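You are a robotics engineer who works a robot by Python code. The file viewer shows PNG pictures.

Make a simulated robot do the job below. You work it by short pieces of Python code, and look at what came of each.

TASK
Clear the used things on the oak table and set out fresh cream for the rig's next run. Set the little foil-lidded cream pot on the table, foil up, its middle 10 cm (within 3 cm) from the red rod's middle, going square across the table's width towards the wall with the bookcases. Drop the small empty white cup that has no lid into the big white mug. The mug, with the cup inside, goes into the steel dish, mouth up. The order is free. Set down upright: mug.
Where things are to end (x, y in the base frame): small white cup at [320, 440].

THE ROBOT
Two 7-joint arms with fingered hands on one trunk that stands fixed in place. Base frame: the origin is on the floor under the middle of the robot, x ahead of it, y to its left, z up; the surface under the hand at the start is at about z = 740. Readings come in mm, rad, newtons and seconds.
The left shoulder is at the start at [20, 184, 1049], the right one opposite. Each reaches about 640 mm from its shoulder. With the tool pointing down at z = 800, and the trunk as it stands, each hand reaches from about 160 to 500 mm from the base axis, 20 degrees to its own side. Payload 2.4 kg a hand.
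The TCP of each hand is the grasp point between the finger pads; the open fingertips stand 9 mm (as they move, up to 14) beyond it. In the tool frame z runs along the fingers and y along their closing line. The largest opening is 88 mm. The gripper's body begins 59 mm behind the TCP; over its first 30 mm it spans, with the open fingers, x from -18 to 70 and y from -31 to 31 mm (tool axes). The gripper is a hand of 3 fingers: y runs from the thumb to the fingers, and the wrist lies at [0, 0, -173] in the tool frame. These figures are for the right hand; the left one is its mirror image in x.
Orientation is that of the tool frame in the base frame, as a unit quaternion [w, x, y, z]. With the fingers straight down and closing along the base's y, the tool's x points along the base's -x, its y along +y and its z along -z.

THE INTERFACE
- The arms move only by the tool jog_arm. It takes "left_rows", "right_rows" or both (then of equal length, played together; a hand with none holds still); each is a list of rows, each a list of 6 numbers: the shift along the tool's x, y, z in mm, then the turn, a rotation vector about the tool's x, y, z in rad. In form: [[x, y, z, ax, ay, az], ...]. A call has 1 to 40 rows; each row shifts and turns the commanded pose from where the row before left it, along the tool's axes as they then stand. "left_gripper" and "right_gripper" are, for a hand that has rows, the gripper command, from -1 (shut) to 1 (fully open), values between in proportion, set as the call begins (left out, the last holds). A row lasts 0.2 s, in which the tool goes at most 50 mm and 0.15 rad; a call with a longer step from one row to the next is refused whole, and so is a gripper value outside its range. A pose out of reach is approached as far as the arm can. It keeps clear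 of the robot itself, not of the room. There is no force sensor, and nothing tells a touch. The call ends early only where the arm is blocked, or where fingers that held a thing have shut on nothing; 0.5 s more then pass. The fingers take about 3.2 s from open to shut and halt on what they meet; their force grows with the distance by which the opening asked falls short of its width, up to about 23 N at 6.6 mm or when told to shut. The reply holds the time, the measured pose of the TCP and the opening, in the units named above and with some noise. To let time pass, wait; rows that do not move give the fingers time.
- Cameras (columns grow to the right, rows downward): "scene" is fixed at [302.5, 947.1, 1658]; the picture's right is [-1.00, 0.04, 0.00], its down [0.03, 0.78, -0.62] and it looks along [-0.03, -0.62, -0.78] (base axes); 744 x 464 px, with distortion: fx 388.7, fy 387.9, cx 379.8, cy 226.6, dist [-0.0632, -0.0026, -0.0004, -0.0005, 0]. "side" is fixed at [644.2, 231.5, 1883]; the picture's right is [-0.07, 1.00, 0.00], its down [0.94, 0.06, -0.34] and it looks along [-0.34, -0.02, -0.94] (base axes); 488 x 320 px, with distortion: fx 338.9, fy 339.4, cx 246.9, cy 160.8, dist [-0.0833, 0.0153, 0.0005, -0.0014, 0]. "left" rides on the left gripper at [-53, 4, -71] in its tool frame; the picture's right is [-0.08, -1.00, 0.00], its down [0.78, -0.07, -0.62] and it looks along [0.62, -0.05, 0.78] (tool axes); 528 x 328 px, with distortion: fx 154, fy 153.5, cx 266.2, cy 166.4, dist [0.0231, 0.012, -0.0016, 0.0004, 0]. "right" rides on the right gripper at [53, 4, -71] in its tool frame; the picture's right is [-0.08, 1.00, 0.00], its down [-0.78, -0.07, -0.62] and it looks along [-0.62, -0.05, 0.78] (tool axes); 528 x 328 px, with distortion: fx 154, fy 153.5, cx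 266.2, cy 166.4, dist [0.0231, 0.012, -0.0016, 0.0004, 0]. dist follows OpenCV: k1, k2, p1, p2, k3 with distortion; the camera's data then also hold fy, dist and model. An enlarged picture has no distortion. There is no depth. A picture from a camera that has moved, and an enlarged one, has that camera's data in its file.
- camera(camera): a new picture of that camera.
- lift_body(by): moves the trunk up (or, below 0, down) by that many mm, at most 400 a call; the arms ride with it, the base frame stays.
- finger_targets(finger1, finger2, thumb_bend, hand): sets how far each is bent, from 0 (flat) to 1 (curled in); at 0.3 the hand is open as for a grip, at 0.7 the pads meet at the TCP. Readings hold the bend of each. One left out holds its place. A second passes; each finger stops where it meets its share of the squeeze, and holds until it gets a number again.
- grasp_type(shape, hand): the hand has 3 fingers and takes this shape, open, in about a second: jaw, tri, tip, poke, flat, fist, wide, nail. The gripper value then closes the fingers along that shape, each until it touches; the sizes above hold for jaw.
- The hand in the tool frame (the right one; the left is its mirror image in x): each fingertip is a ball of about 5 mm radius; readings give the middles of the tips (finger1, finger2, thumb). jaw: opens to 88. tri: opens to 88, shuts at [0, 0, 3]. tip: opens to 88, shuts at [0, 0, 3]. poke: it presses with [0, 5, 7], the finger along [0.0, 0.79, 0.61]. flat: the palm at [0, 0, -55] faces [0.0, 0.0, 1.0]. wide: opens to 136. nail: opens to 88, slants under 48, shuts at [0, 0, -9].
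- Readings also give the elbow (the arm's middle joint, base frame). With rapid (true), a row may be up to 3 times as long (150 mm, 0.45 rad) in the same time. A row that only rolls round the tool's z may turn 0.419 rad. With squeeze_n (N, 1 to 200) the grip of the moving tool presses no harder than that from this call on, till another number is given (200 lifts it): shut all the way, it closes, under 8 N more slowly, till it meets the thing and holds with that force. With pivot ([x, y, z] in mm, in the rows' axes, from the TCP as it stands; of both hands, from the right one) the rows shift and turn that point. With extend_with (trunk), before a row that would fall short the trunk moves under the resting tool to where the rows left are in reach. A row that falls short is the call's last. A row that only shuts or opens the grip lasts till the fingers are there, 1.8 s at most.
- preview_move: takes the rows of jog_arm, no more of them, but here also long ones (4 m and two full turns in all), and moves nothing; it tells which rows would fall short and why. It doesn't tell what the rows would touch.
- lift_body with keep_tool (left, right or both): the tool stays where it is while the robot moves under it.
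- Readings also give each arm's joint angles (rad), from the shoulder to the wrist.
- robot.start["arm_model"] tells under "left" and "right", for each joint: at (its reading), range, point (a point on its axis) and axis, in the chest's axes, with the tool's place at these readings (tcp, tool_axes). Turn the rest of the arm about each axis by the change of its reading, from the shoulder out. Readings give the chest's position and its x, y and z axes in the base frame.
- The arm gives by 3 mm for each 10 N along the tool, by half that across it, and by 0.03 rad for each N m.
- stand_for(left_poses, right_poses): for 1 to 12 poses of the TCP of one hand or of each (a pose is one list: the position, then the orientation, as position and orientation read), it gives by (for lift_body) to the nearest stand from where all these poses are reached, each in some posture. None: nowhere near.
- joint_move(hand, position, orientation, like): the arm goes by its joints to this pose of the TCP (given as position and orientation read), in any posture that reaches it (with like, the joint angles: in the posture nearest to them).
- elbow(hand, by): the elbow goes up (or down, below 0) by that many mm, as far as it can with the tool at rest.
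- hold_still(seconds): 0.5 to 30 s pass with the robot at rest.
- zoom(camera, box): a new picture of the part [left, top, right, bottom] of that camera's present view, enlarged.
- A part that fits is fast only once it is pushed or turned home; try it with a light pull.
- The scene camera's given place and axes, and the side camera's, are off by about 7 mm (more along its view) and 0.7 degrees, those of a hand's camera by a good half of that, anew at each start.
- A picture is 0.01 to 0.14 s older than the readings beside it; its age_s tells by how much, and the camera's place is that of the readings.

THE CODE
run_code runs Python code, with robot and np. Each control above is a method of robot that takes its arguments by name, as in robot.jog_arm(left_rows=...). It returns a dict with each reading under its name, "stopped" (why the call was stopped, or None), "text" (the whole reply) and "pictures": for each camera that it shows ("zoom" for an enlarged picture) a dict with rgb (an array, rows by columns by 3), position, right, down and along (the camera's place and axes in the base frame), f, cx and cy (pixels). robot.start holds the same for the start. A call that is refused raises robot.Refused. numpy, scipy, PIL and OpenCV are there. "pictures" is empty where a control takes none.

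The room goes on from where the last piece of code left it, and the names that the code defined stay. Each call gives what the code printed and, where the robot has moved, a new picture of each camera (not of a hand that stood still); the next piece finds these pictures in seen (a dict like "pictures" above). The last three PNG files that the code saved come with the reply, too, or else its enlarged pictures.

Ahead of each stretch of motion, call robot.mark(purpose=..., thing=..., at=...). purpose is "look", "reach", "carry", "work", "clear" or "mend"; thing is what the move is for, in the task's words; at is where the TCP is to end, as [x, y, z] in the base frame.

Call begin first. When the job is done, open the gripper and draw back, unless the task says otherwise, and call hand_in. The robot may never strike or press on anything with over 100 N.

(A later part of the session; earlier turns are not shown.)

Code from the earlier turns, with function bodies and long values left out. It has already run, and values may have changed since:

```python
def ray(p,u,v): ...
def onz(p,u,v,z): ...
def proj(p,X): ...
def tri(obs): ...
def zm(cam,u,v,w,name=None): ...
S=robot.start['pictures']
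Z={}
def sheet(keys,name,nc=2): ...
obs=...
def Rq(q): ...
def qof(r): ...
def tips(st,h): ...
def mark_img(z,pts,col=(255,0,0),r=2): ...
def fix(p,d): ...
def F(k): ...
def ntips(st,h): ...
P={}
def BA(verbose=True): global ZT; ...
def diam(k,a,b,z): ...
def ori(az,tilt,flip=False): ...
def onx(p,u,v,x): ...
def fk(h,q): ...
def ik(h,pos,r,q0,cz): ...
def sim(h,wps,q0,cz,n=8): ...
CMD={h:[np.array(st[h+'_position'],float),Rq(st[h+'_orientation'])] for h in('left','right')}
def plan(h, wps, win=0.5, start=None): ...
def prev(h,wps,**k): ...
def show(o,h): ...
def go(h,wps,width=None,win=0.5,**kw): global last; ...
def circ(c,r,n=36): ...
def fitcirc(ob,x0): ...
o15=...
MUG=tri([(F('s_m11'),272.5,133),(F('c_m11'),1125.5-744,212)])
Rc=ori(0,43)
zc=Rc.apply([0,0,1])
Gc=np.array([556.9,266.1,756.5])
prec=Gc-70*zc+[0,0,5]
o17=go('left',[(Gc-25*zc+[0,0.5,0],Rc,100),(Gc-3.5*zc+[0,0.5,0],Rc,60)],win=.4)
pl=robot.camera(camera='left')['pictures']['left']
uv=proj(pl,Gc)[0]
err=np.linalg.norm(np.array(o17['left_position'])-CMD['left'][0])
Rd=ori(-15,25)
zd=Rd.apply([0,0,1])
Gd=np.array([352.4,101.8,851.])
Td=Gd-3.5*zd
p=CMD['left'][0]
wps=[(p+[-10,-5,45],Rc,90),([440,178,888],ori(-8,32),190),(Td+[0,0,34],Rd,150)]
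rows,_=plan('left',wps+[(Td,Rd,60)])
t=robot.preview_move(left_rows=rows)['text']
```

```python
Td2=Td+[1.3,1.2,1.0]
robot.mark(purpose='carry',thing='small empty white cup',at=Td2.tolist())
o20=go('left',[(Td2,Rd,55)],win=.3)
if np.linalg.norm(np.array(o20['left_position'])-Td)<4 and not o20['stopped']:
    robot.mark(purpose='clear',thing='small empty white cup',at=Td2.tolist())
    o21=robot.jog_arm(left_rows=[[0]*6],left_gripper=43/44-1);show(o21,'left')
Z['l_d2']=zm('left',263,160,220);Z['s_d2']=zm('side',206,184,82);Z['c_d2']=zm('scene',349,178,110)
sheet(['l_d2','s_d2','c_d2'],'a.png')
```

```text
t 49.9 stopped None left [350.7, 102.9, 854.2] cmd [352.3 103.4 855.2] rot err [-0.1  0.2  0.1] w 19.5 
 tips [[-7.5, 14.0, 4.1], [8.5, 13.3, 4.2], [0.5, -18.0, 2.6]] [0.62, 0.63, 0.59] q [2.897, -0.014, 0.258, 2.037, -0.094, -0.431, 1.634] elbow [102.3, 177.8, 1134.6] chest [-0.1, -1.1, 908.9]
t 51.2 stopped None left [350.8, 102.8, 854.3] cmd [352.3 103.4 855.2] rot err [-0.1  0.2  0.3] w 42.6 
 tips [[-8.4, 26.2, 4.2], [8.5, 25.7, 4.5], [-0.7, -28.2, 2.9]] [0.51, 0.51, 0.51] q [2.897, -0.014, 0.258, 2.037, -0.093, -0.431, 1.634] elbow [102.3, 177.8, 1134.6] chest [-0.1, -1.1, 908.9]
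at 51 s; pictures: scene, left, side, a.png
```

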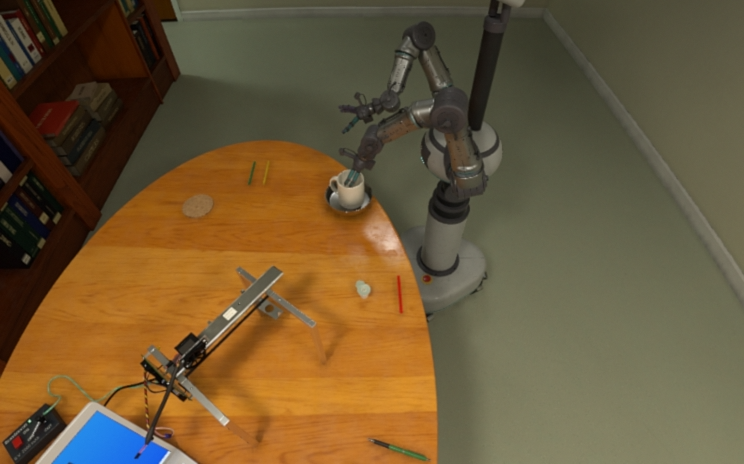

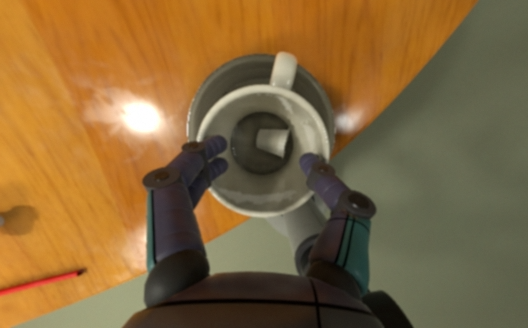

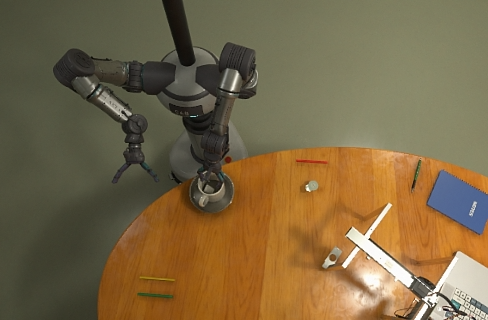

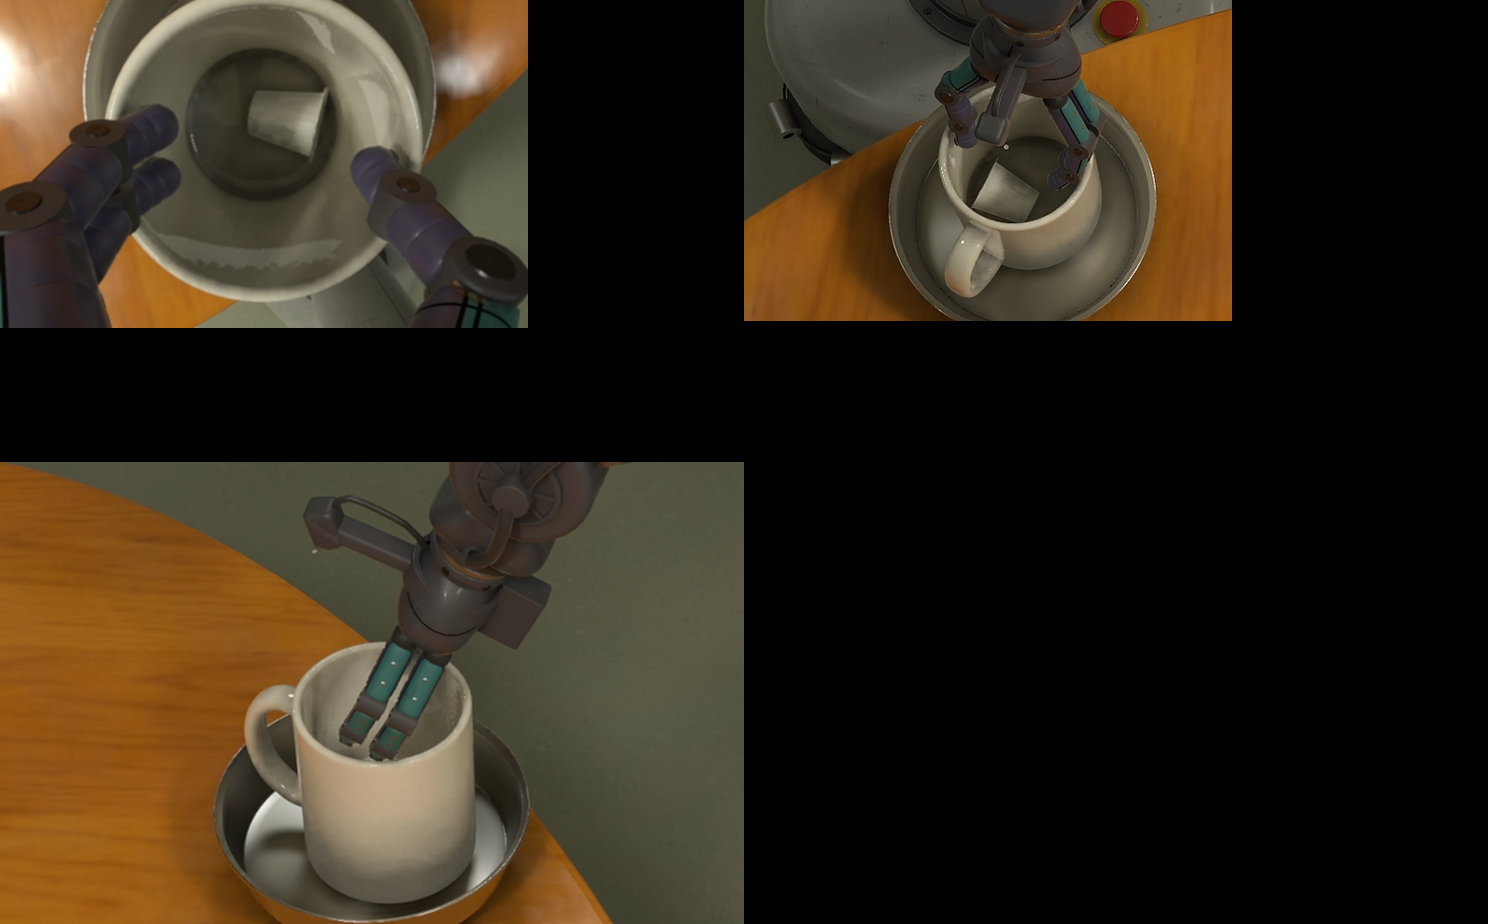

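```python
p=CMD['left'][0];end=np.array([365,255,925.])
w1=[(p+[0,3,30],Rd,100)];w2=[(end,ori(-5,28),170)]
rows,_=plan('left',w1+w2);t=robot.preview_move(left_rows=rows)['text'];print(t)
if t.startswith('every row'):
    robot.mark(purpose='clear',thing='big white mug',at=end.tolist())
    go('left',w1,win=.1);o22=go('left',w2,width=88,win=.4)
Z['s_e1']=zm('side',208,190,82);Z['c_e1']=zm('scene',349,188,110);Z['s_e2']=zm('side',311,175,82);Z['c_e2']=zm('scene',380,292,110)
sheet(['s_e1','c_e1','s_e2','c_e2'],'a.png')
d=[]
for c in ('scene','side'):
    n=robot.camera(camera=c)['pictures'][c]['rgb'];Z['d'+c]={'rgb':np.clip(np.abs(n.astype(int)-S[c]['rgb'])*3,0,255).astype(np.uint8)}
sheet(['dscene','dside'],'b.png')
```

```text
every row is in reach
left fingertips at the last pose, as now bent (base frame): [[375.0, 280.0, 926.0], [361.0, 281.0, 918.0], [363.0, 227.0, 923.0]]
t 52.5 stopped None left [351.9, 106.4, 883.6] cmd [352.3 106.4 885.2] rot err [-0.1  0.2  0.3] w 42.5 
 tips [[-8.4, 26.2, 4.2], [8.2, 27.6, 4.0], [-0.7, -28.2, 2.9]] [0.51, 0.5, 0.51] q [2.958, 0.012, 0.258, 1.969, -0.087, -0.564, 1.616] elbow [90.5, 180.9, 1138.2] chest [-0.1, -1.1, 908.9]
t 54.4 stopped None left [364.7, 254.7, 923.9] cmd [365. 255. 925.] rot err [-0.1 -0.   0. ] w 86.9 
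 tips [[-8.3, 49.1, 3.5], [8.6, 48.9, 3.3], [-0.1, -48.9, 3.1]] [0.3, 0.3, 0.3] q [2.96, 0.764, 0.379, 1.831, -0.979, -1.018, 2.002] elbow [78.8, 342.3, 1081.5] chest [-0.1, -1.1, 908.9]
at 54 s; pictures: scene, left, side, a.png, b.png
```

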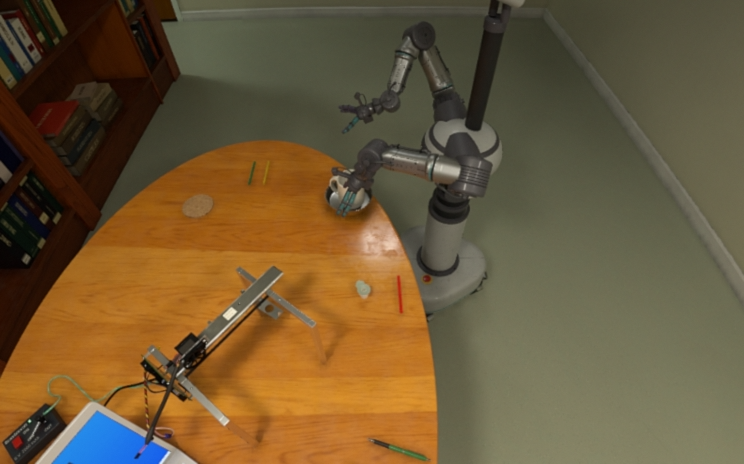

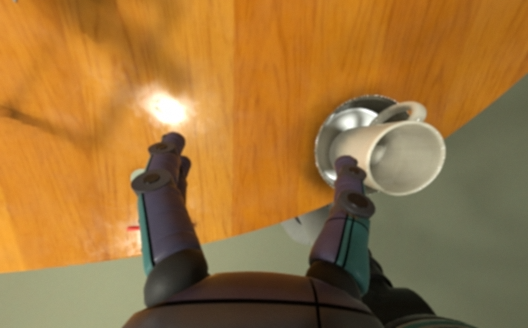

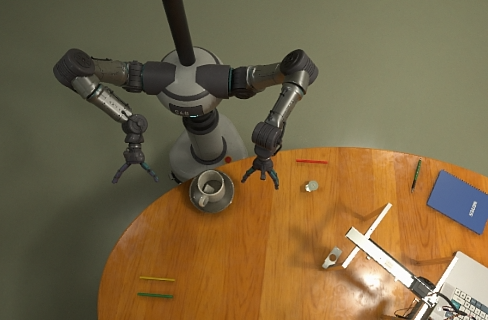

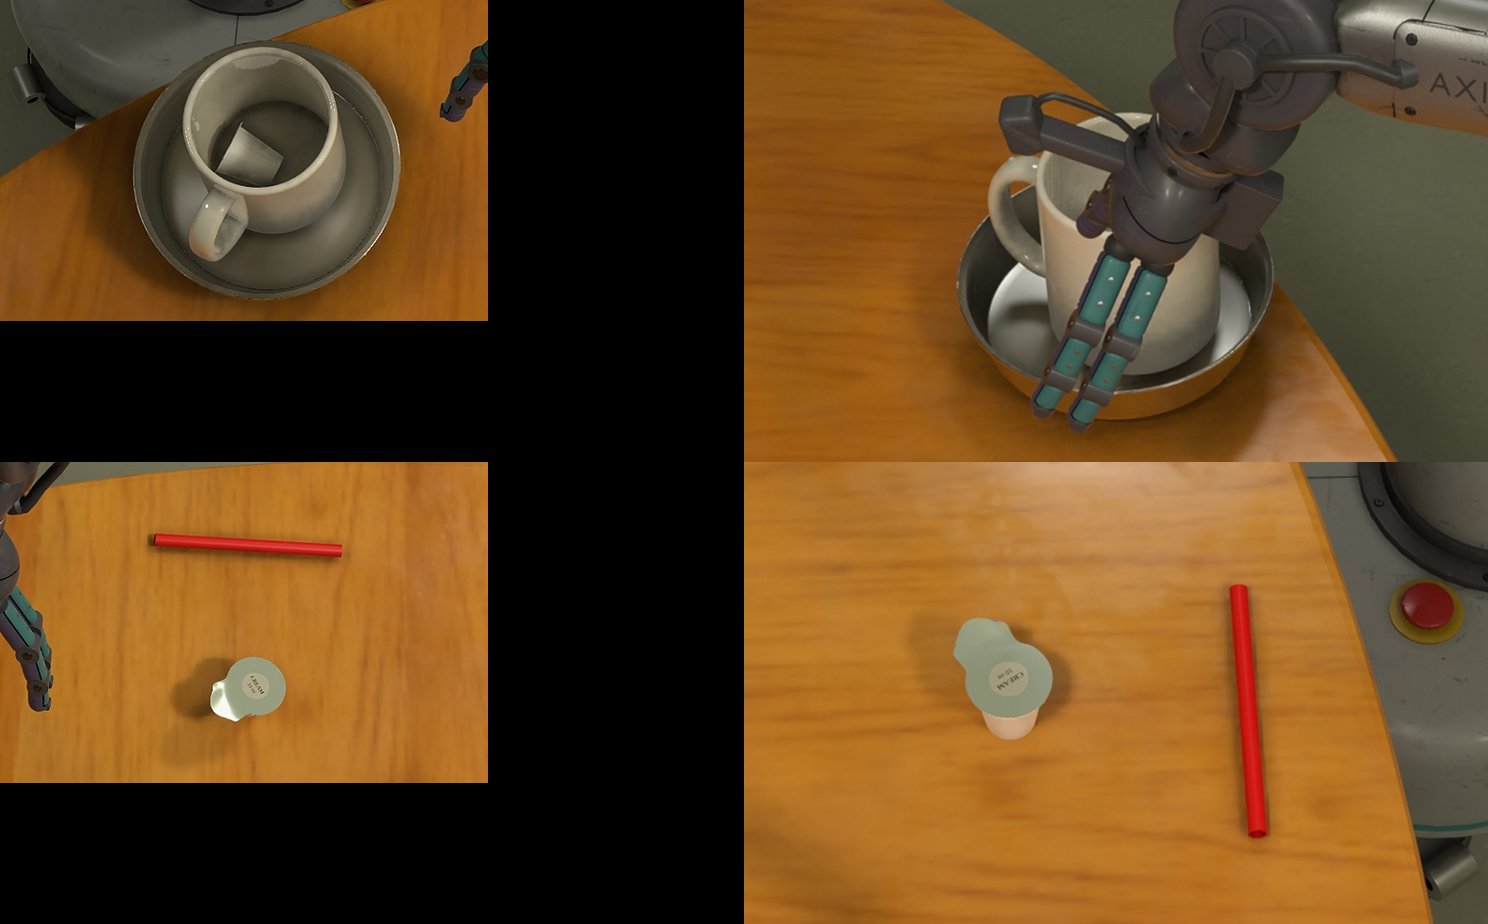

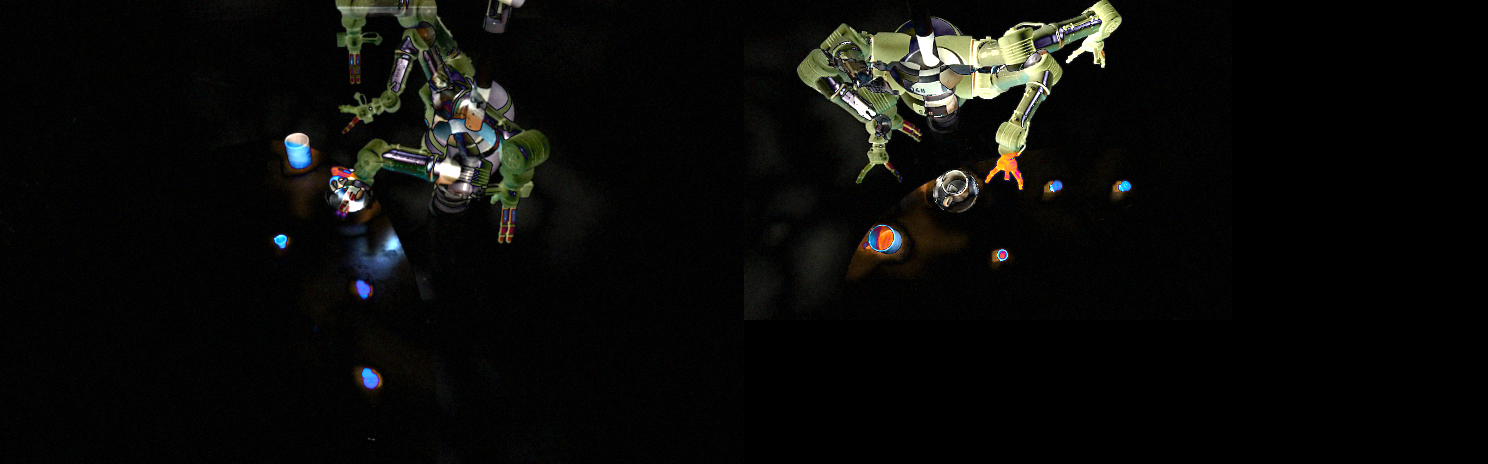

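```python
pot=tri([(F('s_e2'),256,686-462),(F('c_e2'),1009.5-744,679-462)])[0]
r1=tri([(F('s_e2'),155,540-462),(F('c_e2'),1238-744,588-462)])[0];r2=tri([(F('s_e2'),342,551-462),(F('c_e2'),1257.5-744,834-462)])[0]
print(pot,(r1+r2)/2,pot-(r1+r2)/2)
```

```text
[317.5 439.9 770.7] [221.8 440.8 743.6] [95.7 -0.9 27.1]
at 54 s; pictures: none, as the robot has not moved
```

Request:
hand_in()

```text
Handed in.
```

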